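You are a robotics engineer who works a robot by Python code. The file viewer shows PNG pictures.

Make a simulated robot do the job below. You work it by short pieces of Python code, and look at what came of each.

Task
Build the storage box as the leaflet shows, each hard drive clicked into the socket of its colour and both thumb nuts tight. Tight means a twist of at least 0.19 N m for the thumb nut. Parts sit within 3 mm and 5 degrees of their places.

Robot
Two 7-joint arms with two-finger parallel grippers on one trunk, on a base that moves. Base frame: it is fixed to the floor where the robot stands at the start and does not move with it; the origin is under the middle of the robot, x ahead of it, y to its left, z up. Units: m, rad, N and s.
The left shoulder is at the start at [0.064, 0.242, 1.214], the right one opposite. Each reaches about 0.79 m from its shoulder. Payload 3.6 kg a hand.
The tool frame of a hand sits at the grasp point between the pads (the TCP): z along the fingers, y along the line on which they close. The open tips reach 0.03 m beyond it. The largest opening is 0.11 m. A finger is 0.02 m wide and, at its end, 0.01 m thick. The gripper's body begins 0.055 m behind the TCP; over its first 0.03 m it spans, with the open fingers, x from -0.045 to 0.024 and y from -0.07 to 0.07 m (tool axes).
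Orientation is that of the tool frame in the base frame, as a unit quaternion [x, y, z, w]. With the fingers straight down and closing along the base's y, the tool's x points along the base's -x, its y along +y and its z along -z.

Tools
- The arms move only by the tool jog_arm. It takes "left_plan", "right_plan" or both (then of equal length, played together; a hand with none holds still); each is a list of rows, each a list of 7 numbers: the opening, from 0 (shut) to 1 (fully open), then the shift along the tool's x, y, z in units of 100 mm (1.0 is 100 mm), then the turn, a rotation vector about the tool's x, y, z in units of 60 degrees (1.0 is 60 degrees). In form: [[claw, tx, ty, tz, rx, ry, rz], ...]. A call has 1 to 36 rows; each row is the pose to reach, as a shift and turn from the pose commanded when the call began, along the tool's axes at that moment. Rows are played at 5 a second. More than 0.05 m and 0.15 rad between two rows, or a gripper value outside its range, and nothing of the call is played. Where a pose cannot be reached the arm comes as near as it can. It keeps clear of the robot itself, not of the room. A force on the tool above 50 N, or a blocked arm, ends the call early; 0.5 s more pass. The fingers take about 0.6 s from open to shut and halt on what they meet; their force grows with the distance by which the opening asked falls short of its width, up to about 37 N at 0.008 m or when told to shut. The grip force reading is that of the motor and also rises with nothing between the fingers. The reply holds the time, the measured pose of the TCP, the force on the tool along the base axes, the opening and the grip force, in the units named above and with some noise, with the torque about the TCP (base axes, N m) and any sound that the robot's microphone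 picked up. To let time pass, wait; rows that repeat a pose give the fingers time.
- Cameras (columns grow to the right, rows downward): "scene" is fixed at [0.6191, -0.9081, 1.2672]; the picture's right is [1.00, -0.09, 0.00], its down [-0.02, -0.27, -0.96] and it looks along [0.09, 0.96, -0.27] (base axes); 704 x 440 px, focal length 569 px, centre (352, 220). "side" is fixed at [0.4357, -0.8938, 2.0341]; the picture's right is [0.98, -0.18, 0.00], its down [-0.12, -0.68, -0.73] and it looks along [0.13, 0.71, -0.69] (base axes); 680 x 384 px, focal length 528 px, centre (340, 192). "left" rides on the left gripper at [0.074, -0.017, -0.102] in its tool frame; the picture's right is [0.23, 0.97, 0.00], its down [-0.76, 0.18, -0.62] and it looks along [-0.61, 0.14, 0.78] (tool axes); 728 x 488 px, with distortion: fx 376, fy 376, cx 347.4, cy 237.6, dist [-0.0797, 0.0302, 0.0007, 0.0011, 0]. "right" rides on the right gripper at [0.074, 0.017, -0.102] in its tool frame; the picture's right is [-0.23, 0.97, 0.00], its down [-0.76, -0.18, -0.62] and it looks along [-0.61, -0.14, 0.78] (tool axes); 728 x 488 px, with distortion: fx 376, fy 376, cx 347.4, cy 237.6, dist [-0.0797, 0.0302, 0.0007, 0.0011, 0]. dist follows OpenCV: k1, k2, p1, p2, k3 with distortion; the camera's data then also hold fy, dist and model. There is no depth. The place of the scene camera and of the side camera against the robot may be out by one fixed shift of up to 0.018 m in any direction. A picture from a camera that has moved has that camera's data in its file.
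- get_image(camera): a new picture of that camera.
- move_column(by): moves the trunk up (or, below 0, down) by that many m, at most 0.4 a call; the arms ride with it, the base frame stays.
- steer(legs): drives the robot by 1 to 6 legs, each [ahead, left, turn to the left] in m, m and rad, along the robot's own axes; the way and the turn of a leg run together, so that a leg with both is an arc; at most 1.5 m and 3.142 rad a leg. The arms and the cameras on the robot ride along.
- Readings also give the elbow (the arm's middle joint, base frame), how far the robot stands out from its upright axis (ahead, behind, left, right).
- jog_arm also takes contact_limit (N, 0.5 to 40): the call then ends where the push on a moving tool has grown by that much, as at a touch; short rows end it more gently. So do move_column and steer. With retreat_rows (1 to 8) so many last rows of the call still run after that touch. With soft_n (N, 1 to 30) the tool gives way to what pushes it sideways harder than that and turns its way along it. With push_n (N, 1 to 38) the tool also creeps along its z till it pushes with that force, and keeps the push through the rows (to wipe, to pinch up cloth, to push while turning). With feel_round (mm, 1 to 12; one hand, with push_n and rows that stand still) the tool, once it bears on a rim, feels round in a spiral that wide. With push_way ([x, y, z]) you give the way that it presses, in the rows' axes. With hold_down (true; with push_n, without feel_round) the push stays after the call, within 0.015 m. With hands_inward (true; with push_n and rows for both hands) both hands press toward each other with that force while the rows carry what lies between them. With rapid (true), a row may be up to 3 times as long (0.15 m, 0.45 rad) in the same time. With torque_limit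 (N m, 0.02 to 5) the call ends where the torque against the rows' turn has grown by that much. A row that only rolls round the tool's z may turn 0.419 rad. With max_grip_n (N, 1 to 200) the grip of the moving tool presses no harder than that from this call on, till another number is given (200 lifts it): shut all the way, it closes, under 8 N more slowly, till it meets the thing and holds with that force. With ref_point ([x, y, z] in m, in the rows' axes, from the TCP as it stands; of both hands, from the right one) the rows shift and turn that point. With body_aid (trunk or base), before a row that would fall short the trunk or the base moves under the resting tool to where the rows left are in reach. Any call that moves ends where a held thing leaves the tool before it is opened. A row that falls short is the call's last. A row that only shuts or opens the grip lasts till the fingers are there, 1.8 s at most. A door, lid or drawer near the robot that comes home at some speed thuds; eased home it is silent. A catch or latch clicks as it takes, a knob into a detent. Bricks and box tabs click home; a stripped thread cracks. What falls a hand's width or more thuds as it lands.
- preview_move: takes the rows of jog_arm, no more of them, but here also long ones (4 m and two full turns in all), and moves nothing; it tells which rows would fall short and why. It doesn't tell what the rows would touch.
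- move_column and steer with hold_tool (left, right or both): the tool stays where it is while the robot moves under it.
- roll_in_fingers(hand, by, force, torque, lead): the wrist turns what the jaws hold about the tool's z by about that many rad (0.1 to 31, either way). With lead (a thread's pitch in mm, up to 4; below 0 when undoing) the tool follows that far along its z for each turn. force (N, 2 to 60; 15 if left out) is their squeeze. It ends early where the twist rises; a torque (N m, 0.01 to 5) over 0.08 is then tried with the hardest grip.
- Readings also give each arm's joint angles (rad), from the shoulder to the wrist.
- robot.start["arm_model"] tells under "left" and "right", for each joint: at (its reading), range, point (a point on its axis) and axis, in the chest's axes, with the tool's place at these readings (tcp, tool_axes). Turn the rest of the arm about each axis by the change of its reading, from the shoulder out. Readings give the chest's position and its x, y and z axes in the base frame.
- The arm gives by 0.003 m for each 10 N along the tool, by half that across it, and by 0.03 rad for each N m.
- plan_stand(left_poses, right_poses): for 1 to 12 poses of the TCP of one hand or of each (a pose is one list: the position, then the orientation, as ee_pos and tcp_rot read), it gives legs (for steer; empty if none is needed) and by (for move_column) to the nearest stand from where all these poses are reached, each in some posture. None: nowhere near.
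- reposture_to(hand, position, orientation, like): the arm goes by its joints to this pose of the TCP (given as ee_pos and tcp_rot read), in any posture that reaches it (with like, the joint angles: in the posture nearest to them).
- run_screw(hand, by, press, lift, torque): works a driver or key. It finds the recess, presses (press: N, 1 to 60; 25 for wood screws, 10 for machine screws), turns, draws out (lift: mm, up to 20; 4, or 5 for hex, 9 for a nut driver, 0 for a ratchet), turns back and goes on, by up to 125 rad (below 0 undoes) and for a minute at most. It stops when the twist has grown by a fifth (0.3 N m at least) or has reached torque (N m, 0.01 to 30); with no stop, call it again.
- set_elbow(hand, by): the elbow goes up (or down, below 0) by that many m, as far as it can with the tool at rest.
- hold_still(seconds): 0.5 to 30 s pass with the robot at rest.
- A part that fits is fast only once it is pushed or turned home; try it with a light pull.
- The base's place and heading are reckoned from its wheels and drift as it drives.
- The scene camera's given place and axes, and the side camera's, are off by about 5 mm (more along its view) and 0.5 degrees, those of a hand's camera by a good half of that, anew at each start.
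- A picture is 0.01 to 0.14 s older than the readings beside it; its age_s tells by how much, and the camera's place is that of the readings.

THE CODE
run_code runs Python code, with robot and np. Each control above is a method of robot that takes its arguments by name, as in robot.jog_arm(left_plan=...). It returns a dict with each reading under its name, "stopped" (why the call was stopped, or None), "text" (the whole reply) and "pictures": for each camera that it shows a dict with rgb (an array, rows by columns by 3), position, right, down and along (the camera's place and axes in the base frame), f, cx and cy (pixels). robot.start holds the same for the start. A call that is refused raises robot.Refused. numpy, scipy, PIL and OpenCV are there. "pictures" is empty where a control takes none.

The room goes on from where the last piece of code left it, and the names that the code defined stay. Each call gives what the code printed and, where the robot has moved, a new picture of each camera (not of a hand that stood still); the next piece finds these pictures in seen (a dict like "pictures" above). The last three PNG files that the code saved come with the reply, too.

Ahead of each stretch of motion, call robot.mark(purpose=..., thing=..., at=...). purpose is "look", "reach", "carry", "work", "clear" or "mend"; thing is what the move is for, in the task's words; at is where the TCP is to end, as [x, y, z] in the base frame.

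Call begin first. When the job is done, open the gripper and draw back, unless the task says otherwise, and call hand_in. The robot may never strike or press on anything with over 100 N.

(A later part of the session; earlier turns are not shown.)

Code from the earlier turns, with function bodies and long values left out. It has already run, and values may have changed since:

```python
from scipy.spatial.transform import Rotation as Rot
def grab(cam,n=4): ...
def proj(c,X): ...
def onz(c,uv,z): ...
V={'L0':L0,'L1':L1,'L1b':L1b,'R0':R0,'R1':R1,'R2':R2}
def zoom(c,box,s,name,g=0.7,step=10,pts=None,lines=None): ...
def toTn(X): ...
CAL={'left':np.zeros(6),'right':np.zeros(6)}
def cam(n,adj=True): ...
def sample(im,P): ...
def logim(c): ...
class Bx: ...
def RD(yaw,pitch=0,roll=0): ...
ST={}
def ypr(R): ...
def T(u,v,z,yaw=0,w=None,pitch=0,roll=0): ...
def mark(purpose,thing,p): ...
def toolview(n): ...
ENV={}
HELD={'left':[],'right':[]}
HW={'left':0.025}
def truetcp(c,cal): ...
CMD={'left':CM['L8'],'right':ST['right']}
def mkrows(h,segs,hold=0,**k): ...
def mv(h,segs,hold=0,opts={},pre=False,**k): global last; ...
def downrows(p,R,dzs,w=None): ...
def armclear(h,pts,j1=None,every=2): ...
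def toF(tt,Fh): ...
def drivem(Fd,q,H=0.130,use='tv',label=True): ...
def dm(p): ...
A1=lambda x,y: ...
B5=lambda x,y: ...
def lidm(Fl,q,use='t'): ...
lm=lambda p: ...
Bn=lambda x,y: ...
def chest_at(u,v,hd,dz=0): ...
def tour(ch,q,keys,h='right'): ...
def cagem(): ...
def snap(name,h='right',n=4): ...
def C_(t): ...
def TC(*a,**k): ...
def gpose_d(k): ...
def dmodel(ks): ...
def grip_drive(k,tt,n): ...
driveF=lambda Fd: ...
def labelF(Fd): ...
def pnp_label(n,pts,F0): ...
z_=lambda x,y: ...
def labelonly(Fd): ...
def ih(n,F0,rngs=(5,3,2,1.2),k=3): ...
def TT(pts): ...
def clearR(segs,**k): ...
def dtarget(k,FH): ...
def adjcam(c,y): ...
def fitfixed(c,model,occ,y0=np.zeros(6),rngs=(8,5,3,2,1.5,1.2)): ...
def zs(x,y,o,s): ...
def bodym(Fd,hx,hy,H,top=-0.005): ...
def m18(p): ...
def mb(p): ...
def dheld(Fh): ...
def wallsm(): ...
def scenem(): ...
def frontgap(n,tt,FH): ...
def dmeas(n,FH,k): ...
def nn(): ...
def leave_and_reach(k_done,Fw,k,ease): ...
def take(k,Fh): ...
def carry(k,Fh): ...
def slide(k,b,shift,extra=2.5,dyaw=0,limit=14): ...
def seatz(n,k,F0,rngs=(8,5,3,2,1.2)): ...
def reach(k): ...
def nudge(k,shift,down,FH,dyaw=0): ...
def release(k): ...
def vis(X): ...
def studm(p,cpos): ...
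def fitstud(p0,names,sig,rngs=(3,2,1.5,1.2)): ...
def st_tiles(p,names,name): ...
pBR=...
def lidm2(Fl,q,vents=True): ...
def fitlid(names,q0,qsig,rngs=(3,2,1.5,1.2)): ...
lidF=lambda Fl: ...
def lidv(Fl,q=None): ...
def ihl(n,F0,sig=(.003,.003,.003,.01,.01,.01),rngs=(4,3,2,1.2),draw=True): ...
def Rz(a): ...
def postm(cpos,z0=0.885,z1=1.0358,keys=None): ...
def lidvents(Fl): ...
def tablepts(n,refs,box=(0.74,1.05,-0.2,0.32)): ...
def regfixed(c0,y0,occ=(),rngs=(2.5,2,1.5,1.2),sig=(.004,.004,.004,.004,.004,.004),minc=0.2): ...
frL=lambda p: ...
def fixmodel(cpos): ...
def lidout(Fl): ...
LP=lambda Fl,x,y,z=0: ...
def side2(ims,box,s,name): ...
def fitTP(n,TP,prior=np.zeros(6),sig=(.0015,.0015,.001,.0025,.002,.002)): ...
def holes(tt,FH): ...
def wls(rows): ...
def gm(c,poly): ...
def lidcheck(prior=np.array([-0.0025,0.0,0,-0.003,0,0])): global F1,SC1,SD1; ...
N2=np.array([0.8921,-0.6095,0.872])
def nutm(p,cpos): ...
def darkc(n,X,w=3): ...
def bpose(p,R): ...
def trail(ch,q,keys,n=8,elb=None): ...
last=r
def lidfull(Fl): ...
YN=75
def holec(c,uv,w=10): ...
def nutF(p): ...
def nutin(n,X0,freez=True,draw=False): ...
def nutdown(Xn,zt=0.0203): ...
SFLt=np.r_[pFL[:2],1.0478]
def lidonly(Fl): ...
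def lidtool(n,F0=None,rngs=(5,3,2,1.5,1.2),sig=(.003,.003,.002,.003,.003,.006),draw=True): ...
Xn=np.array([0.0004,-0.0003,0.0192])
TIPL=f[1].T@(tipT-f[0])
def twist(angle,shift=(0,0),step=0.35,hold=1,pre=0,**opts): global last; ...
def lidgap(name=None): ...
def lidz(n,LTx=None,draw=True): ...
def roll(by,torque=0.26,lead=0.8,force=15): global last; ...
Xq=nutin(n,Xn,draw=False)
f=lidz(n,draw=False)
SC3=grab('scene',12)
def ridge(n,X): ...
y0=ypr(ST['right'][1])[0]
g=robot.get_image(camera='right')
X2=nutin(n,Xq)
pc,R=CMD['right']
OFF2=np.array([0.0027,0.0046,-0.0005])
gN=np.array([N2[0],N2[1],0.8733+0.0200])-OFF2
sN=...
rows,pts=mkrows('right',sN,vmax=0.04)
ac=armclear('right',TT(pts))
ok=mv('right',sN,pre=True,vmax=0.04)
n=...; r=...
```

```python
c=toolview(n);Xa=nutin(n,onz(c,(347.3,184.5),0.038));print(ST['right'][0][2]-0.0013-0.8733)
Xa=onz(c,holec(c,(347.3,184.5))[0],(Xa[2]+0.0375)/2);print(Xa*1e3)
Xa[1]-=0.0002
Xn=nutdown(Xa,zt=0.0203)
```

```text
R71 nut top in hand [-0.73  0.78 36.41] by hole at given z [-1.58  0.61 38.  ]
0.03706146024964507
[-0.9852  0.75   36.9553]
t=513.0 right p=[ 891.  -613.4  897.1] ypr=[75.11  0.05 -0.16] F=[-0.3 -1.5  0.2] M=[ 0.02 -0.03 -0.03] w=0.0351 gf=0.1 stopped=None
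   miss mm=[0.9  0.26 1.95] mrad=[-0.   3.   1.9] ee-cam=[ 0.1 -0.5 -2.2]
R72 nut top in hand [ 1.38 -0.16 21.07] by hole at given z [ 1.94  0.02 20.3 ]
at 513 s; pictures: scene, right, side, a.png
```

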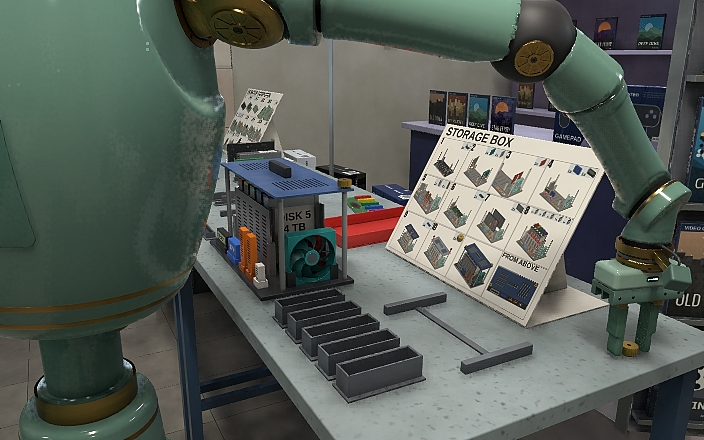

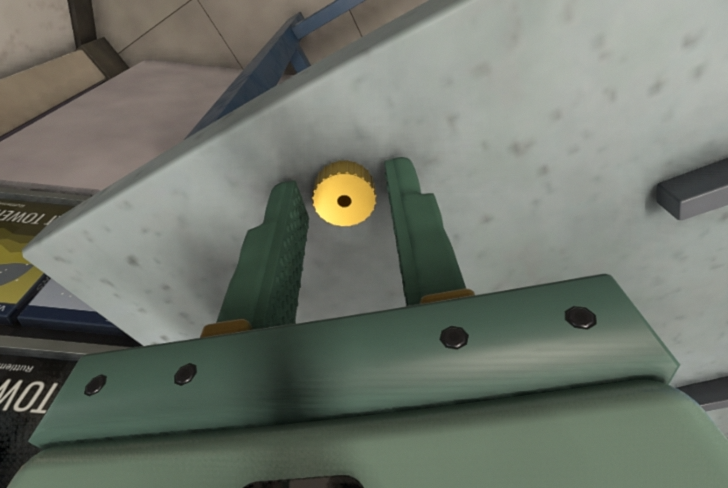

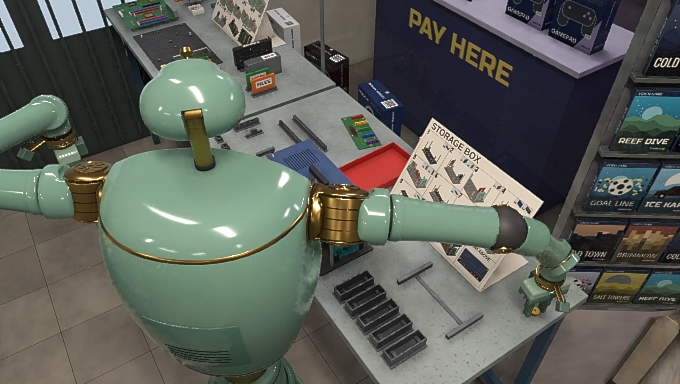

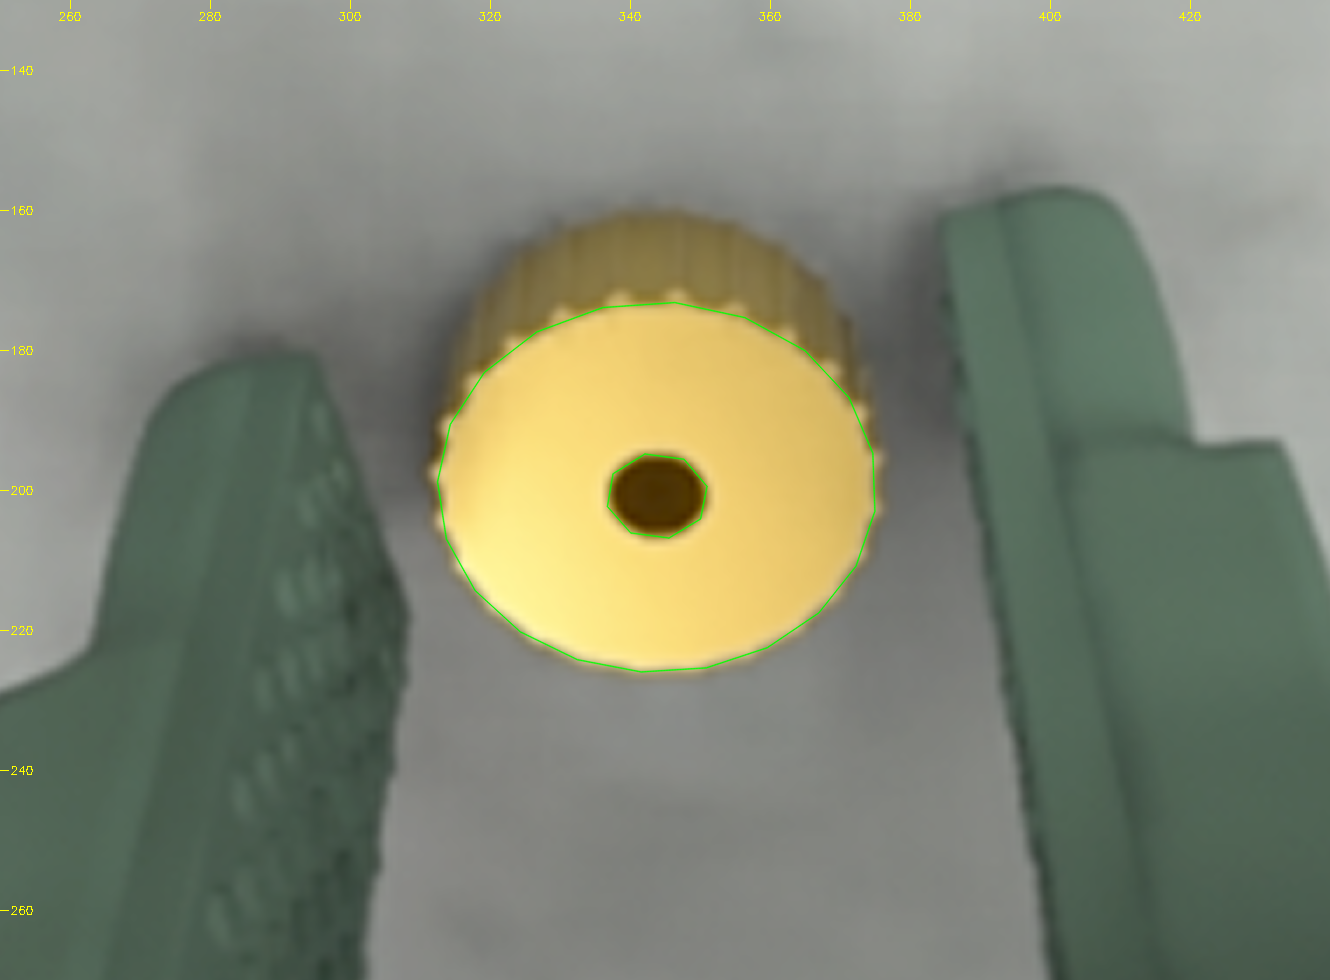

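```python
pc,R=CMD['right'];r=mv('right',[([(pc+R.apply([0.0008,0,0.0007]),R,0.031)],dict(raw=True)),0.0],hold=1);X0=nutin(nn(),[0.0005,-0.0004,0.0203])
OFFF=np.array([-0.0035,0.0012,-0.0005]);YF=112
mark('carry','thumb nut',SFLt+[0,0,0.030]-OFFF)
r=mv('right',[downrows(*CMD['right'],[-3,-9,-18])],hold=0,opts=dict(contact_limit=12));Xn=nutin(nn(),X0,draw=True)
HELD['right']=[Bx(Xn+[0,0,0.0075],[.012,.012,.0075],np.eye(3),'','held')];HW['right']=0.024
pc,R=CMD['right'];hov=SFLt-OFFF-RD(YF).apply([Xn[0],Xn[1],0])+[0,0,0.022+Xn[2]+0.015]
sB=[[(pc+[-0.012,0.003,0.05],R,None),T(0.81,-0.545,1.06,YN+4),T(0.70,-0.36,1.13,88),T(0.60,-0.06,1.135,102),(hov+[0.008,-0.03,0.016],RD(YF-1),None),(hov,RD(YF),None)]]
clearR(sB,top=5);rows,pts=mkrows('right',sB,vmax=0.04);armclear('right',TT(pts));mv('right',sB,pre=True,vmax=0.04)
```

```text
t=513.9 right p=[ 891.1 -614.2  894.6] ypr=[75.12  0.1   0.03] F=[ 0.3  1.2 -0.4] M=[-0.01  0.03 -0.02] w=0.0235 gf=37.1 stopped=None
   miss mm=[1.26 0.27 0.14] mrad=[-1.8 -0.1  2.1] ee-cam=[-0.8 -0.2 -0.8]
   ['left_mean force: [-0.21, -0.15, -0.09]', 'right_mean force: [0.16, -0.31, 0.75]']
R73 nut top in hand [ 0.09 -0.33 20.5 ] by hole at given z [ 0.34 -0.26 20.3 ]
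t=515.2 right p=[ 891.1 -615.   912.9] ypr=[75.13  0.09 -0.03] F=[-0.2 -0.   0.5] M=[ 0.02 -0.05  0.01] w=0.0235 gf=37.4 stopped=None
   miss mm=[ 1.25 -0.49  0.43] mrad=[-1.4  0.9  2.4] ee-cam=[ 0.1 -0.5 -0.6]
R74 nut top in hand [ 0.12 -0.33 20.49] by hole at given z [ 0.21 -0.29 20.5 ]
clearance: [(('held', 'posts'), np.float64(19.9), 36), (('held', 'table'), np.float64(20.5), 0), (('tip', 'table'), np.float64(25.0), 0), (('tip', 'posts'), np.float64(25.6), 36), (('held', 'lidS'), np.float64(30.3), 36)]
arm clearance 88 ('leaflet', 0) end q [ 1.38 -0.09 -1.24  0.9   1.88 -2.08  0.53] elbow [ 0.575 -0.157  1.272]
26 every row is in reach
at 515 s; pictures: scene, right, side, a.png
```

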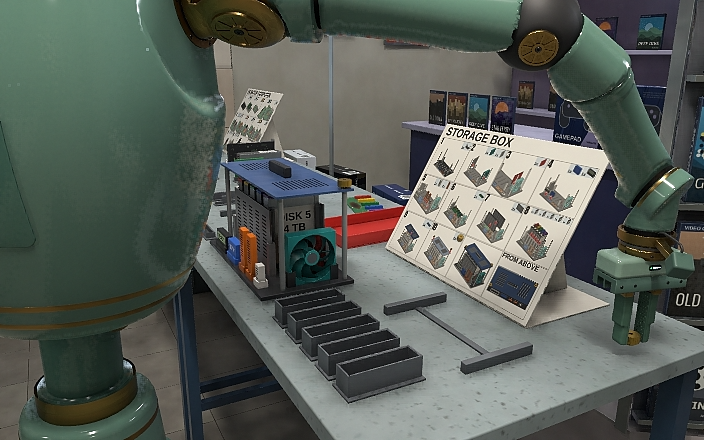

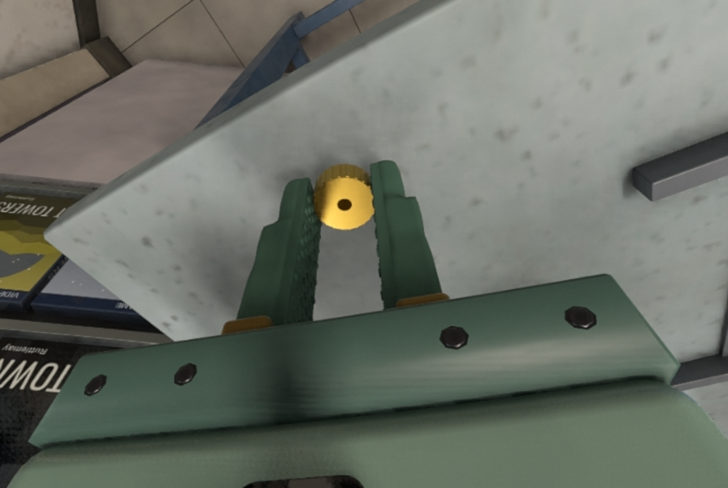

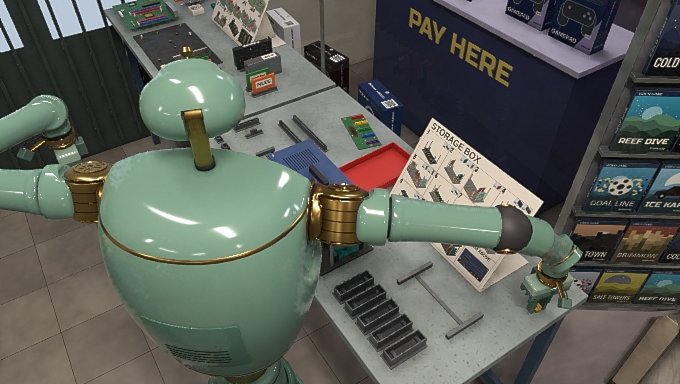

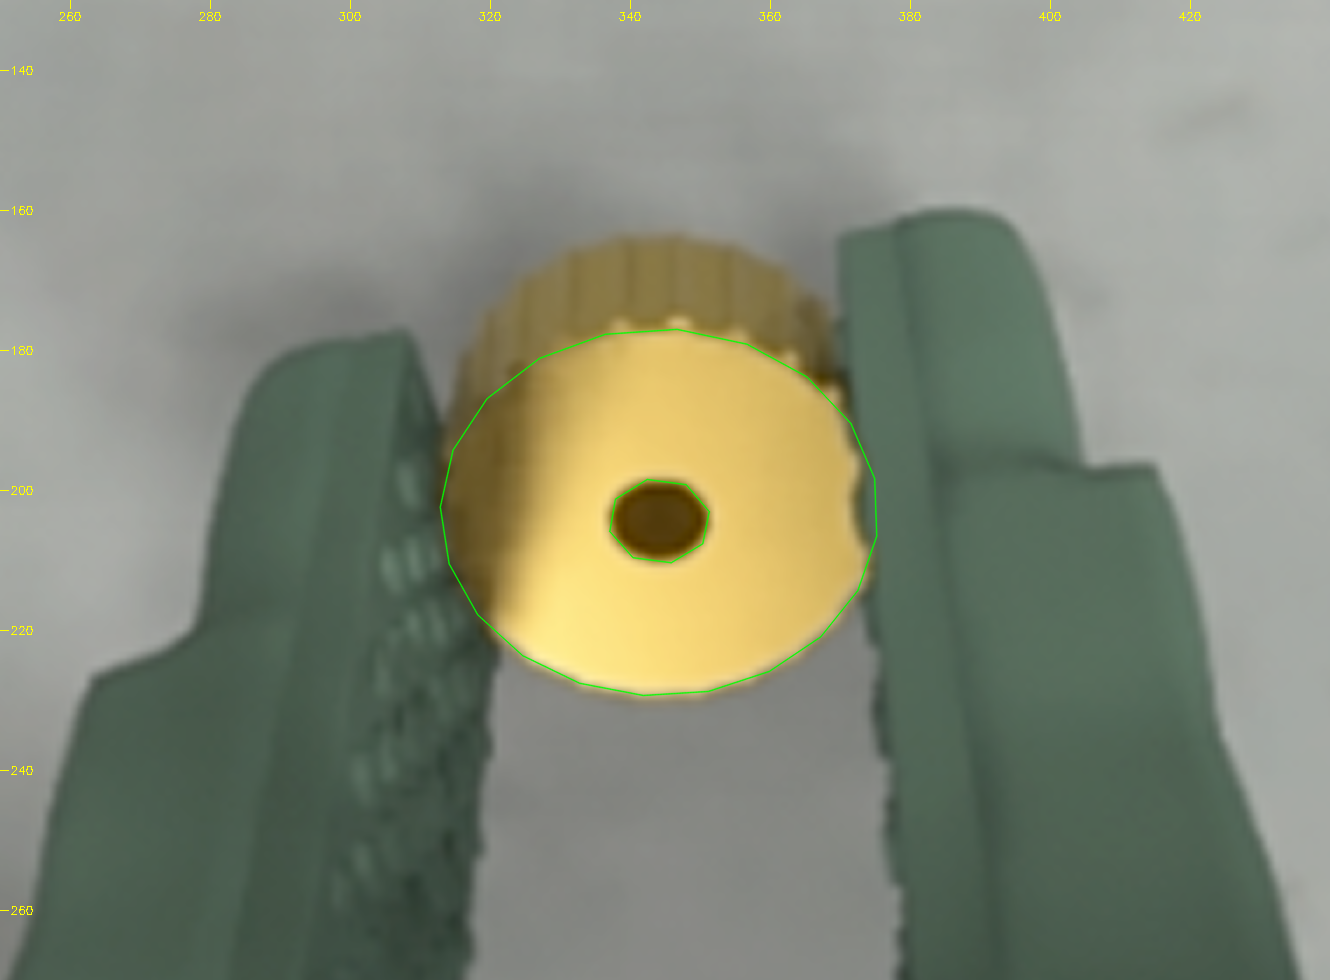

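```python
r=mv('right',sB,vmax=0.04,hold=2);print(r['right_joint angles'],r["right joints allow a turn about the tool's z of"],'heard' in r['text'])
n=nn();snap(n,n=8);nutin(n,Xn);zoom(V[n],(310,125,380,185),16,'b.png',g=0.8,step=5)
f=lidtool(n,rngs=(9,7,5,3,2,1.5,1.2));H=LP(f,-.0602,.1612);print('hole in tool',H*1e3,proj(toolview(n),H))
```

```text
t=520.9 right p=[ 540.3  129.3 1106.5] ypr=[112.17  -0.02   0.11] F=[ 0.1  0.5 -1.3] M=[ 0.02 -0.02  0.  ] w=0.0234 gf=37.1 stopped=None
   miss mm=[-1.89  0.6   0.68] mrad=[ 1.1 -1.7  2.9] ee-cam=[ 1.3 -1.8 -0.8]
   ['left_mean force: [0.24, -0.34, 0.32]', 'right_mean force: [-0.09, 0.32, -0.63]']
[1.354, -0.086, -1.18, 0.93, 1.847, -2.142, 0.565] [2.967, -3.491] False
R75 nut top in hand [-0.17 -0.38 20.74] by hole at given z [ 0.09 -0.33 20.49]
fit [-0.57 -1.   -0.91 -7.8   1.38  4.8 ] 
  sd [0.06 0.06 0.2  0.81 1.53 0.6 ] n 460 mad px 0.23
hole in tool [ 0.4315 -1.4903 65.7448] [341.9366 152.7009]
at 521 s; pictures: scene, right, side, b.png, a.png
```

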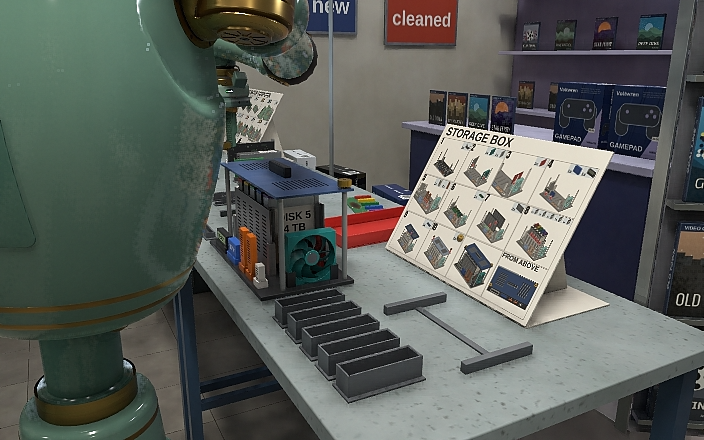

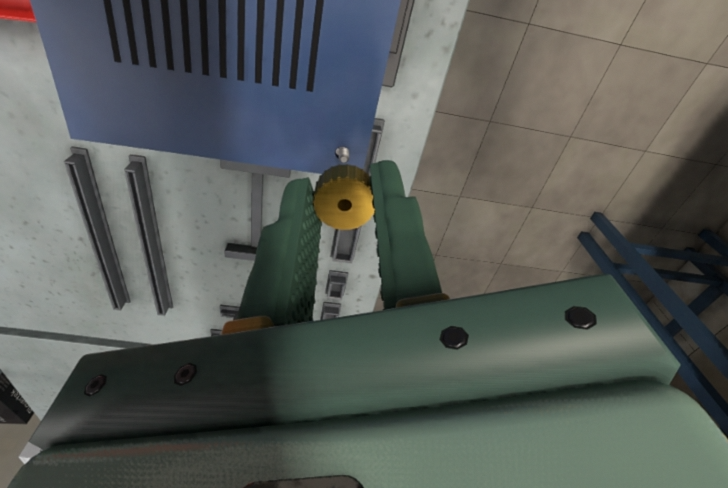

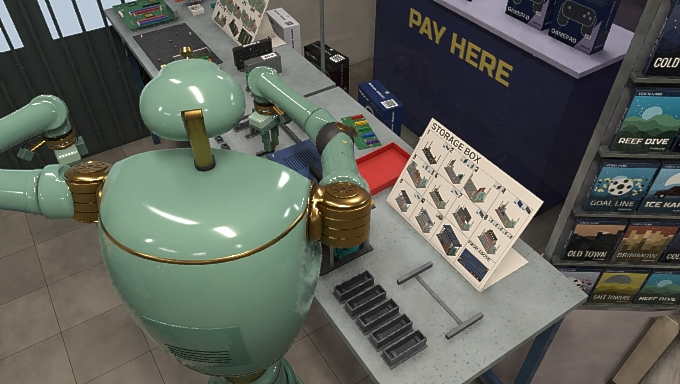

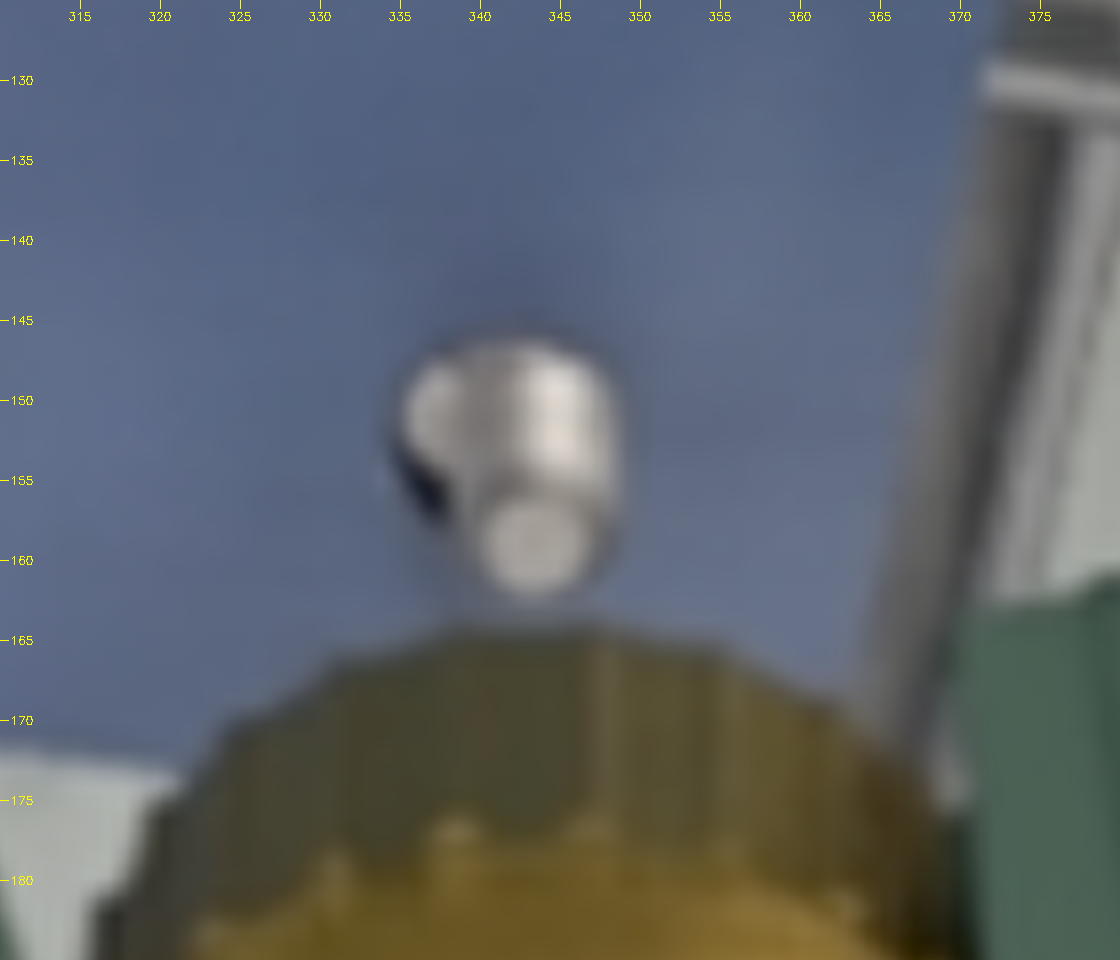

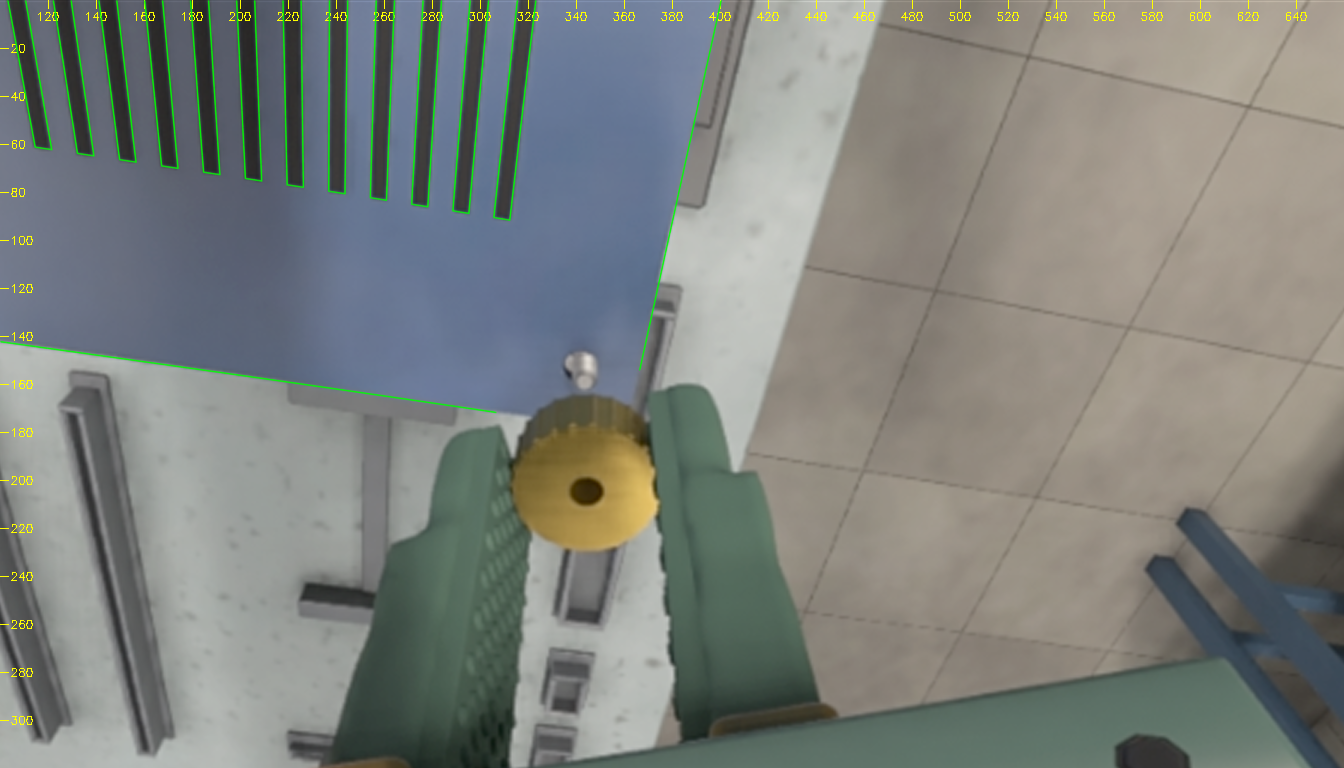

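```python
Xn=np.array([0.0001,-0.00033,0.0205]);c=toolview(n)
tipT=onz(c,(343.5,159.0),0.0572);print(tipT*1e3);TIPL=f[1].T@(tipT-f[0]);f75=f;print(TIPL*1e3)
pc,R=CMD['right'];e=np.array([tipT[0]-Xn[0],tipT[1]-Xn[1],0]);d=R.apply(e);dz=tipT[2]-Xn[2]-0.015-0.003
r=mv('right',[([(pc+d*.7+[0,0,-.25*dz],R,None),(pc+d+[0,0,-.6*dz],R,None),(pc+d+[0,0,-.85*dz],R,None),(pc+d+[0,0,-dz],R,None)],dict(raw=True))],hold=1,opts=dict(contact_limit=3))
n=nn();snap(n,n=8);f=lidtool(n,(f75[0]-e-[0,0,dz],f75[1]),rngs=(5,4,3,2,1.5,1.2),sig=(.002,.002,.002,.002,.002,.005))
print('stud tip in tool',(f[0]+f[1]@TIPL)*1e3,'nut',Xn*1e3)
SC3=grab('scene',12);zoom(SC3,(205,130,250,175),16,'b.png',step=5)
```

```text
[ 1.1442 -0.5    57.2   ]
[-60.9054 160.1115   8.5334]
t=522.3 right p=[ 541.7  128.7 1087.2] ypr=[112.12  -0.12   0.1 ] F=[-0.3 -0.7 -1.3] M=[ 0.01 -0.01  0.04] w=0.0234 gf=36.6 stopped=None
   miss mm=[-1.04  0.95  0.1 ] mrad=[ 2.6 -0.8  2.1] ee-cam=[-0.4 -1.3  0.2]
fit [ 0.16  0.22 -1.    0.64  2.42 -0.51] 
  sd [0.06 0.06 0.19 0.77 1.49 0.61] n 468 mad px 0.25
stud tip in tool [ 0.2407 -0.0214 37.9156] nut [ 0.1  -0.33 20.5 ]
at 522 s; pictures: scene, right, side, a.png, b.png
```

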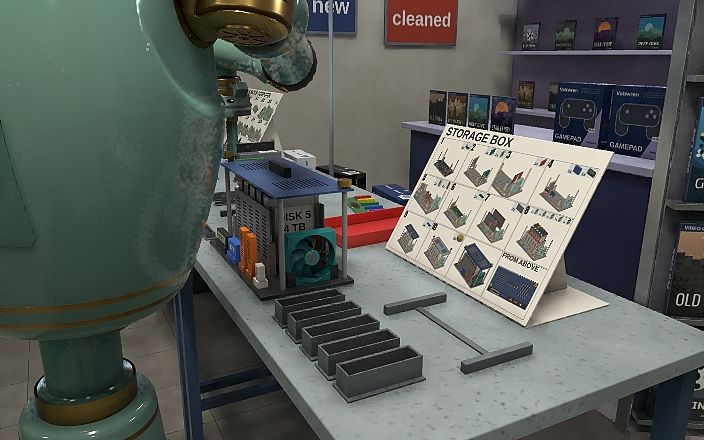

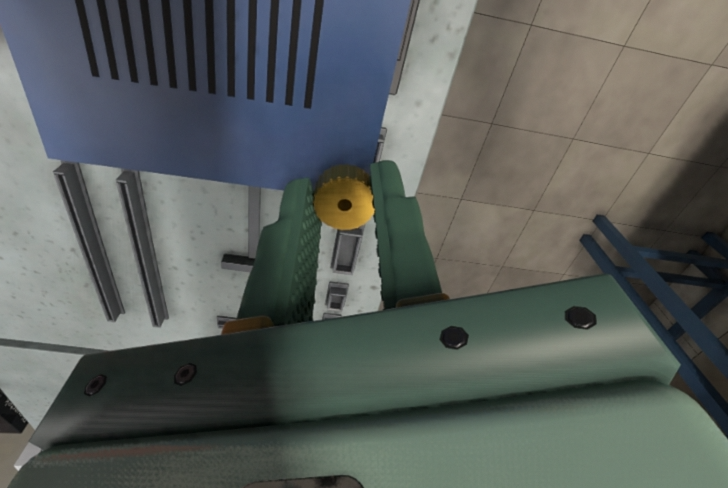

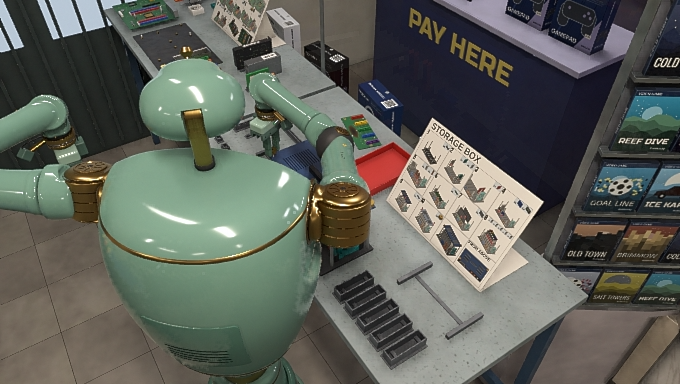

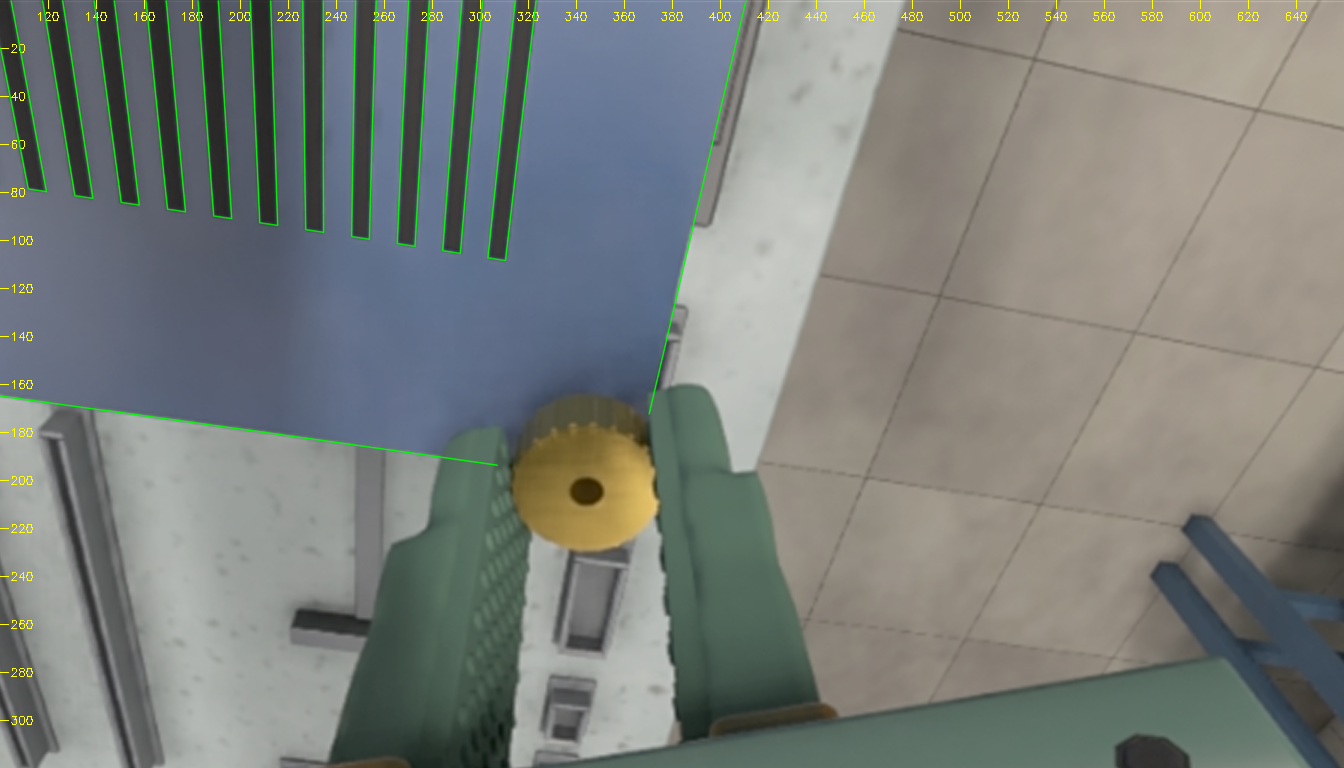

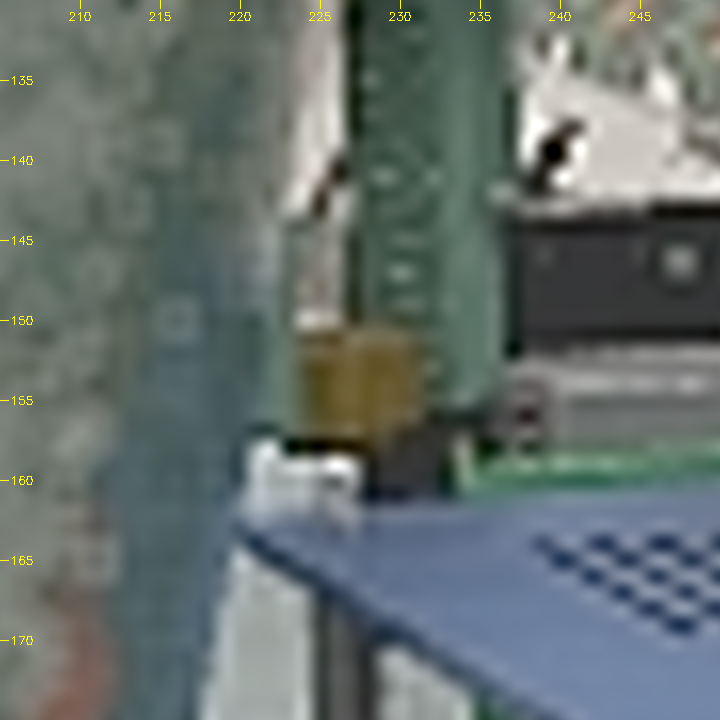

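```python
LTb=toF(truetcp(cam(n,False),CAL['right']),f);LTb=(LTb[0],Rz(Rot.from_matrix(LTb[1]).as_rotvec()[2]));print((f[0]+f[1]@(TIPL*[1,1,0]))*1e3)
mark('work','thumb nut',CMD['right'][0]-[0,0,0.011])
r=twist(2.6,(0.0001,0.0002),step=0.33,pre=5,hold=2,push_n=3)
n=nn();snap(n,n=8);nutin(n,Xn);f=lidz(n);print('stud base in tool',(f[0]+f[1]@(TIPL*[1,1,0]))*1e3)
SC3=grab('scene',12);zoom(SC3,(205,130,250,175),16,'b.png',step=5)
```

```text
[ 0.276   0.0568 46.4485]
t=525.6 right p=[ 542.9  128.5 1079.6] ypr=[-37.01   0.14   0.  ] F=[-0.8 -1.4  4.9] M=[-0.01 -0.02  0.02] w=0.0234 gf=37.4 stopped=None
   ['left_mean force: [-0.11, 0.06, 0.11]', 'right_mean force: [1.53, -1.93, 2.42]']
  dz -7.56 [0.0, -6.109] ["right joints allow a turn about the tool's z of: [0.0, -6.109]", 'trunk travel left (down, up): [-0.448, 0.315]', 'robot x, y, heading: [0.3092, -0.1858, 1.257]', 'stands out: [0.589, 0.327, 0.615, 0.298]', 'chest position: [0.3135, -0.1675, 1.3356]', 'chest axes: [[0.308, 0.9502, -0.0474], [-0.9513, 0.3084, 0.0003], [0.0149, 0.045, 0.9989]]']
R77 nut top in hand [-1.52 -0.69 22.91] by hole at given z [ 0.09 -0.29 20.5 ]
fit [-0.2   0.57 -0.4  -0.18 -0.07  2.73] 
  sd [0.11 0.08 0.28 1.99 1.63 0.75] n 185 mad px 0.31
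stud base in tool [ 0.3714  0.3529 38.0854]
at 526 s; pictures: scene, right, side, a.png, b.png
```

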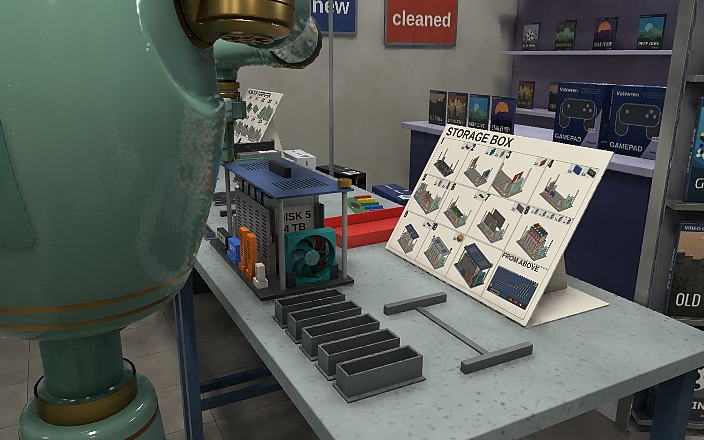

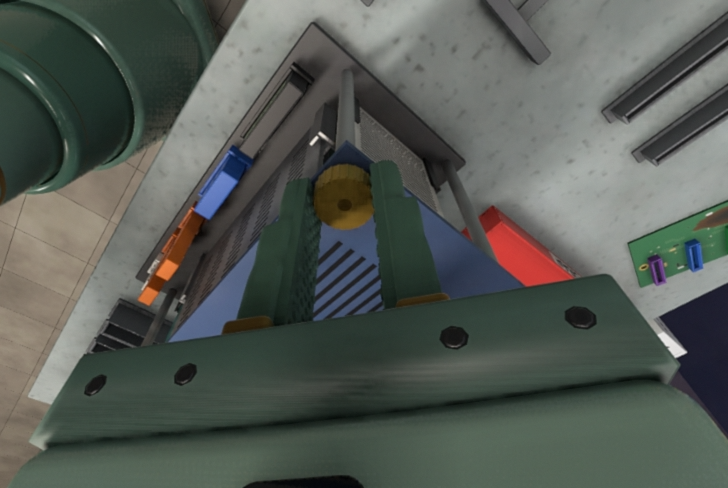

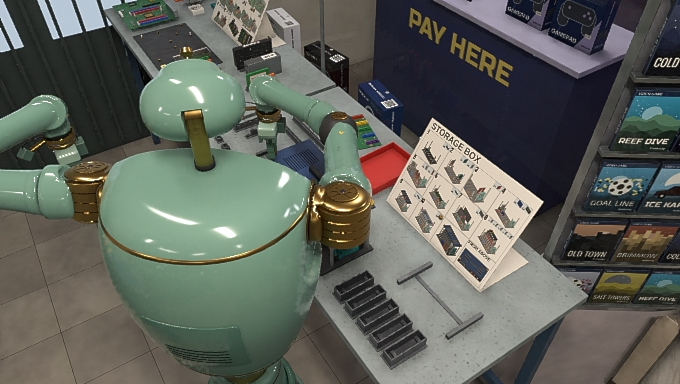

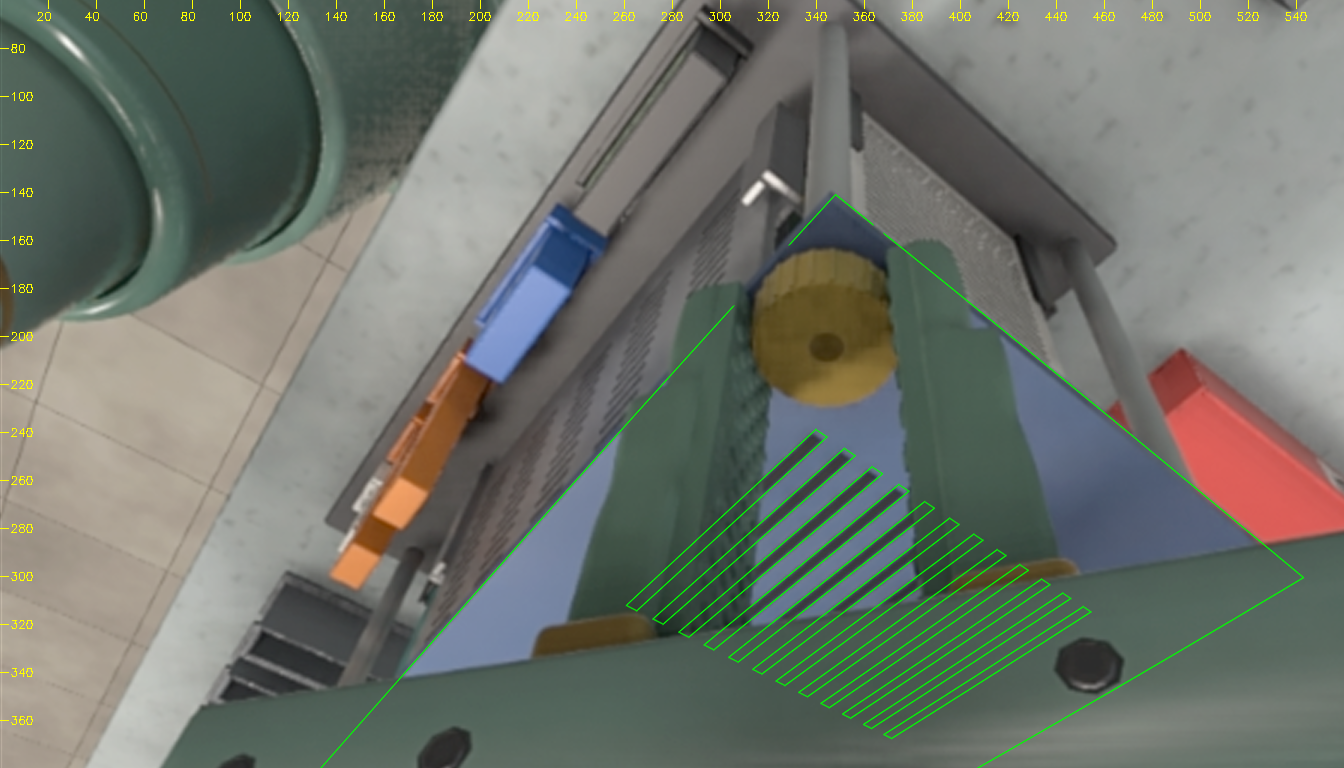

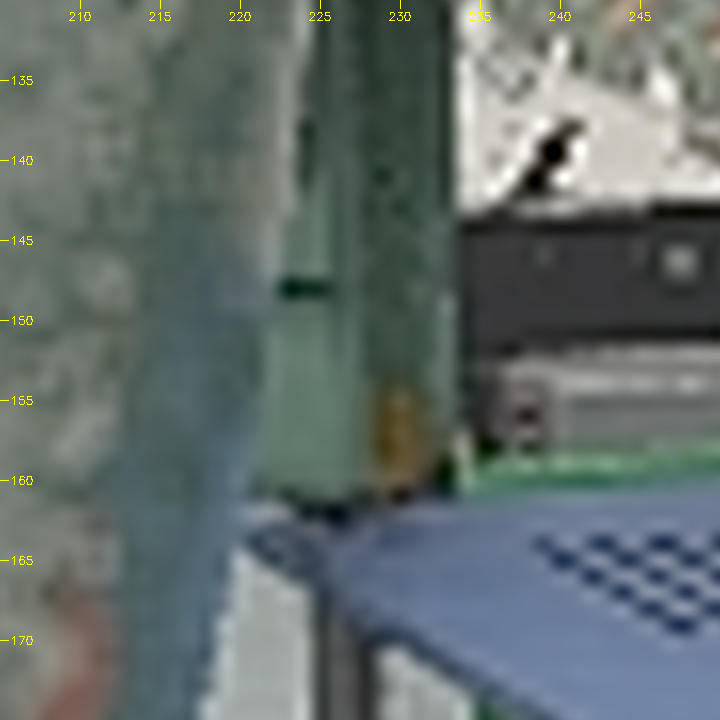

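```python
r=roll(31)
if r['stopped'] is None and 'heard' not in r['text']:
    n=nn();snap(n,n=6);nutin(n,Xn);f=lidz(n,draw=False);print('stud base in tool',(f[0]+f[1]@(TIPL*[1,1,0]))*1e3)
    zoom(V[n],(280,130,410,250),8,'c.png')
```

```text
t=585.0 right p=[ 541.9  125.5 1077.1] ypr=[-53.36   0.92   0.53] F=[0.5 0.8 0.4] M=[-0.   -0.01 -0.02] w=0.0378 gf=0.1 stopped=None
   ['left_mean force: [0.02, -0.36, -0.36]', 'right_mean force: [-0.33, -0.13, -0.19]', 'fingers rolled: 8.674', 'strokes: 8']
  dz -2.54
time_s: 585.0
right_ee_pos: [0.4498, 0.3286, 1.0754]
right_tcp_rot: [0.262, 0.965, -0.002, -0.01]
right_wrist_force: [0.2, 0.9, 0.4]
right_mean force: [-0.33, -0.13, -0.19]
right_moment: [0.0, -0.01, -0.02]
right_width: 0.0378
right_gripper_force: 0.1
right_joint angles: [1.817, -0.166, -2.304, 0.925, 2.63, -1.319, 3.009]
right_elbow: [0.5738, 0.0869, 1.373]
fingers rolled: 8.674
strokes: 8
R78 nut top in hand [ 0.46 -0.61 18.83] by hole at given z [ 0.3  -1.24 20.5 ]
fit [-0.66 -2.54 -2.33  9.28 -7.84  2.87] 
  sd [0.39 0.24 0.87 3.88 4.75 1.78] n 240 mad px 0.30
stud base in tool [ 1.1241 -0.0592 35.3821]
at 585 s; pictures: scene, right, side, c.png
```

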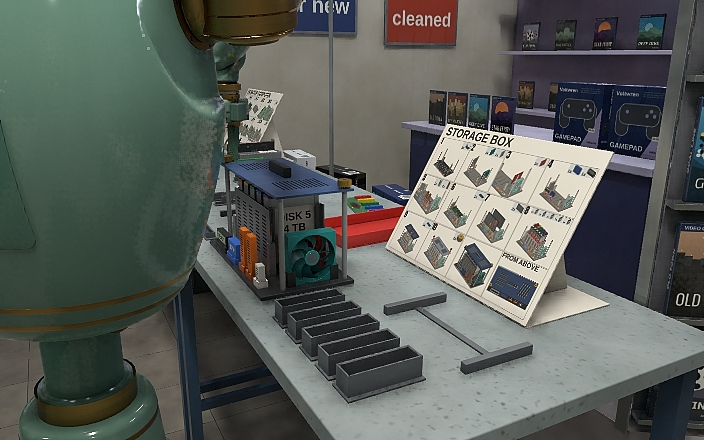

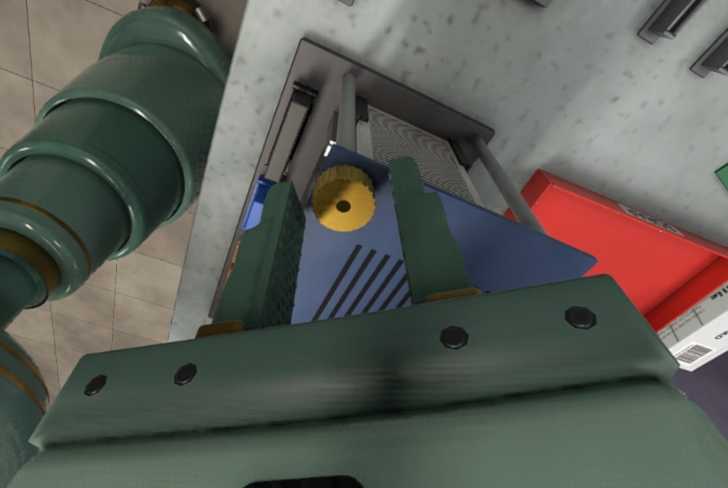

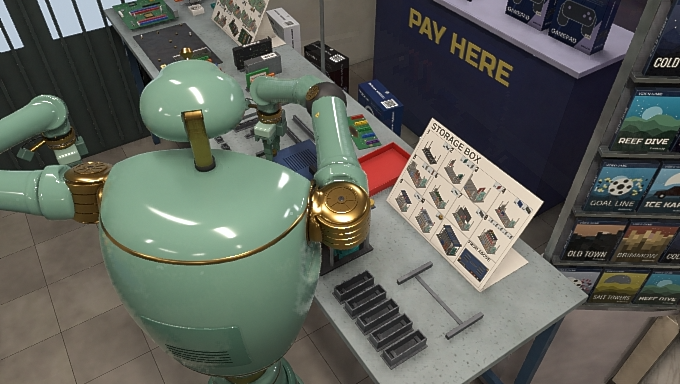

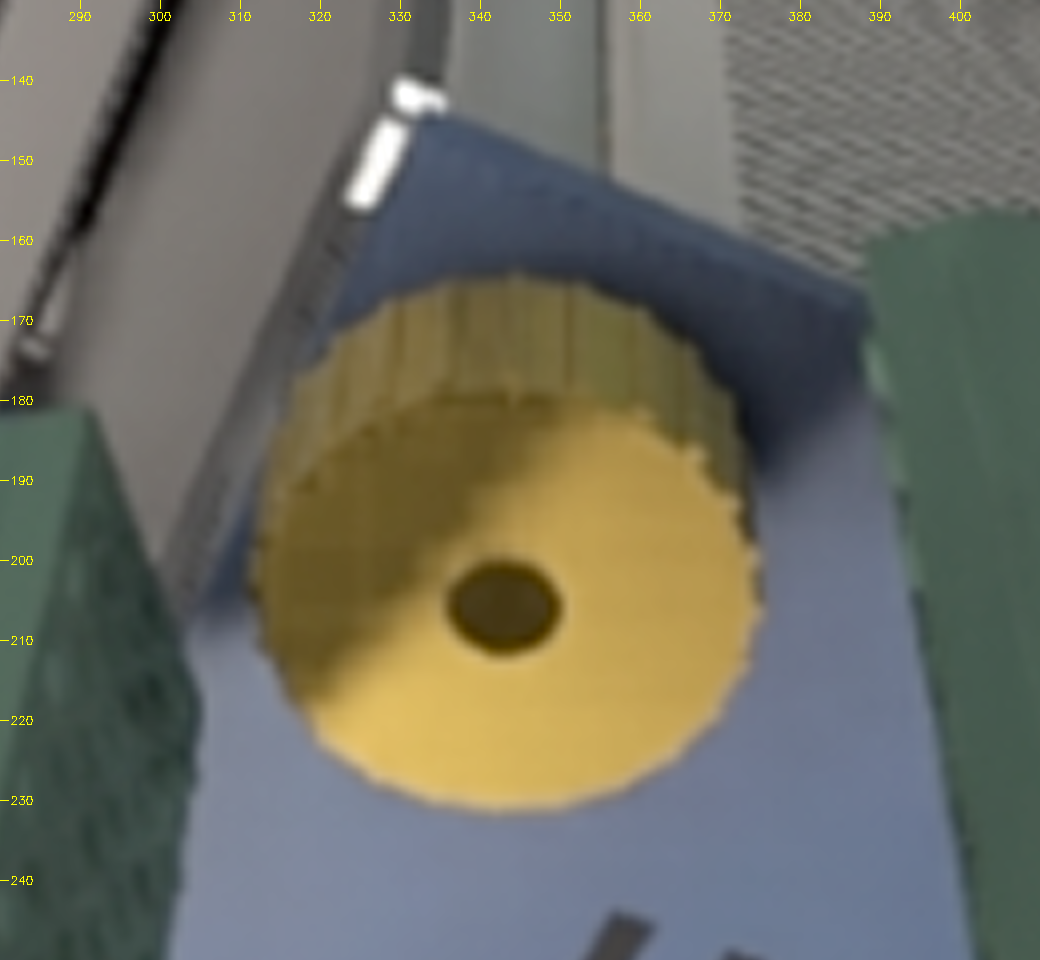

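```python
Xq=np.array([0.0004,-0.0007,0.0189]);pc,R=CMD['right'];yw=ypr(R)[0]
pn=pc+R.apply(Xq-[0.0001,-0.00035,0])+[0,0,0.0205];Rn=RD(yw)
def windrows(p,R,ang,w):
    n_=int(np.ceil(abs(ang)/0.41));return [(p,R,w)]+[(p,R*Rot.from_rotvec([0,0,ang*(i+1)/n_]),w) for i in range(n_)]
s=[(windrows(pn,Rn,-5.3,0.038),dict(raw=True))]
try: ok=mv('right',s,pre=True)
except robot.Refused as e: print(e);ok=False
print(pn-pc)
if ok:
    r=mv('right',s,hold=1);print(r['right_joint angles'],r["right joints allow a turn about the tool's z of"],toTn(r['right_elbow']))
    Xq=nutin(nn(),[0.0001,-0.00035,0.0205],draw=True)
```

```text
14 right hand would fall short: row 9, 10, 11, 12, 13, 14 (row 9: joint 3, 5, 7 at its end (1 is at the shoulder); short by 0.001 m and 2.88 rad; another posture of the arm reaches the last pose; with body_aid the robot looks for a place from which the rows are in reach)
[-0.0008  0.0002  0.0016]
at 585 s; pictures: scene, side
```

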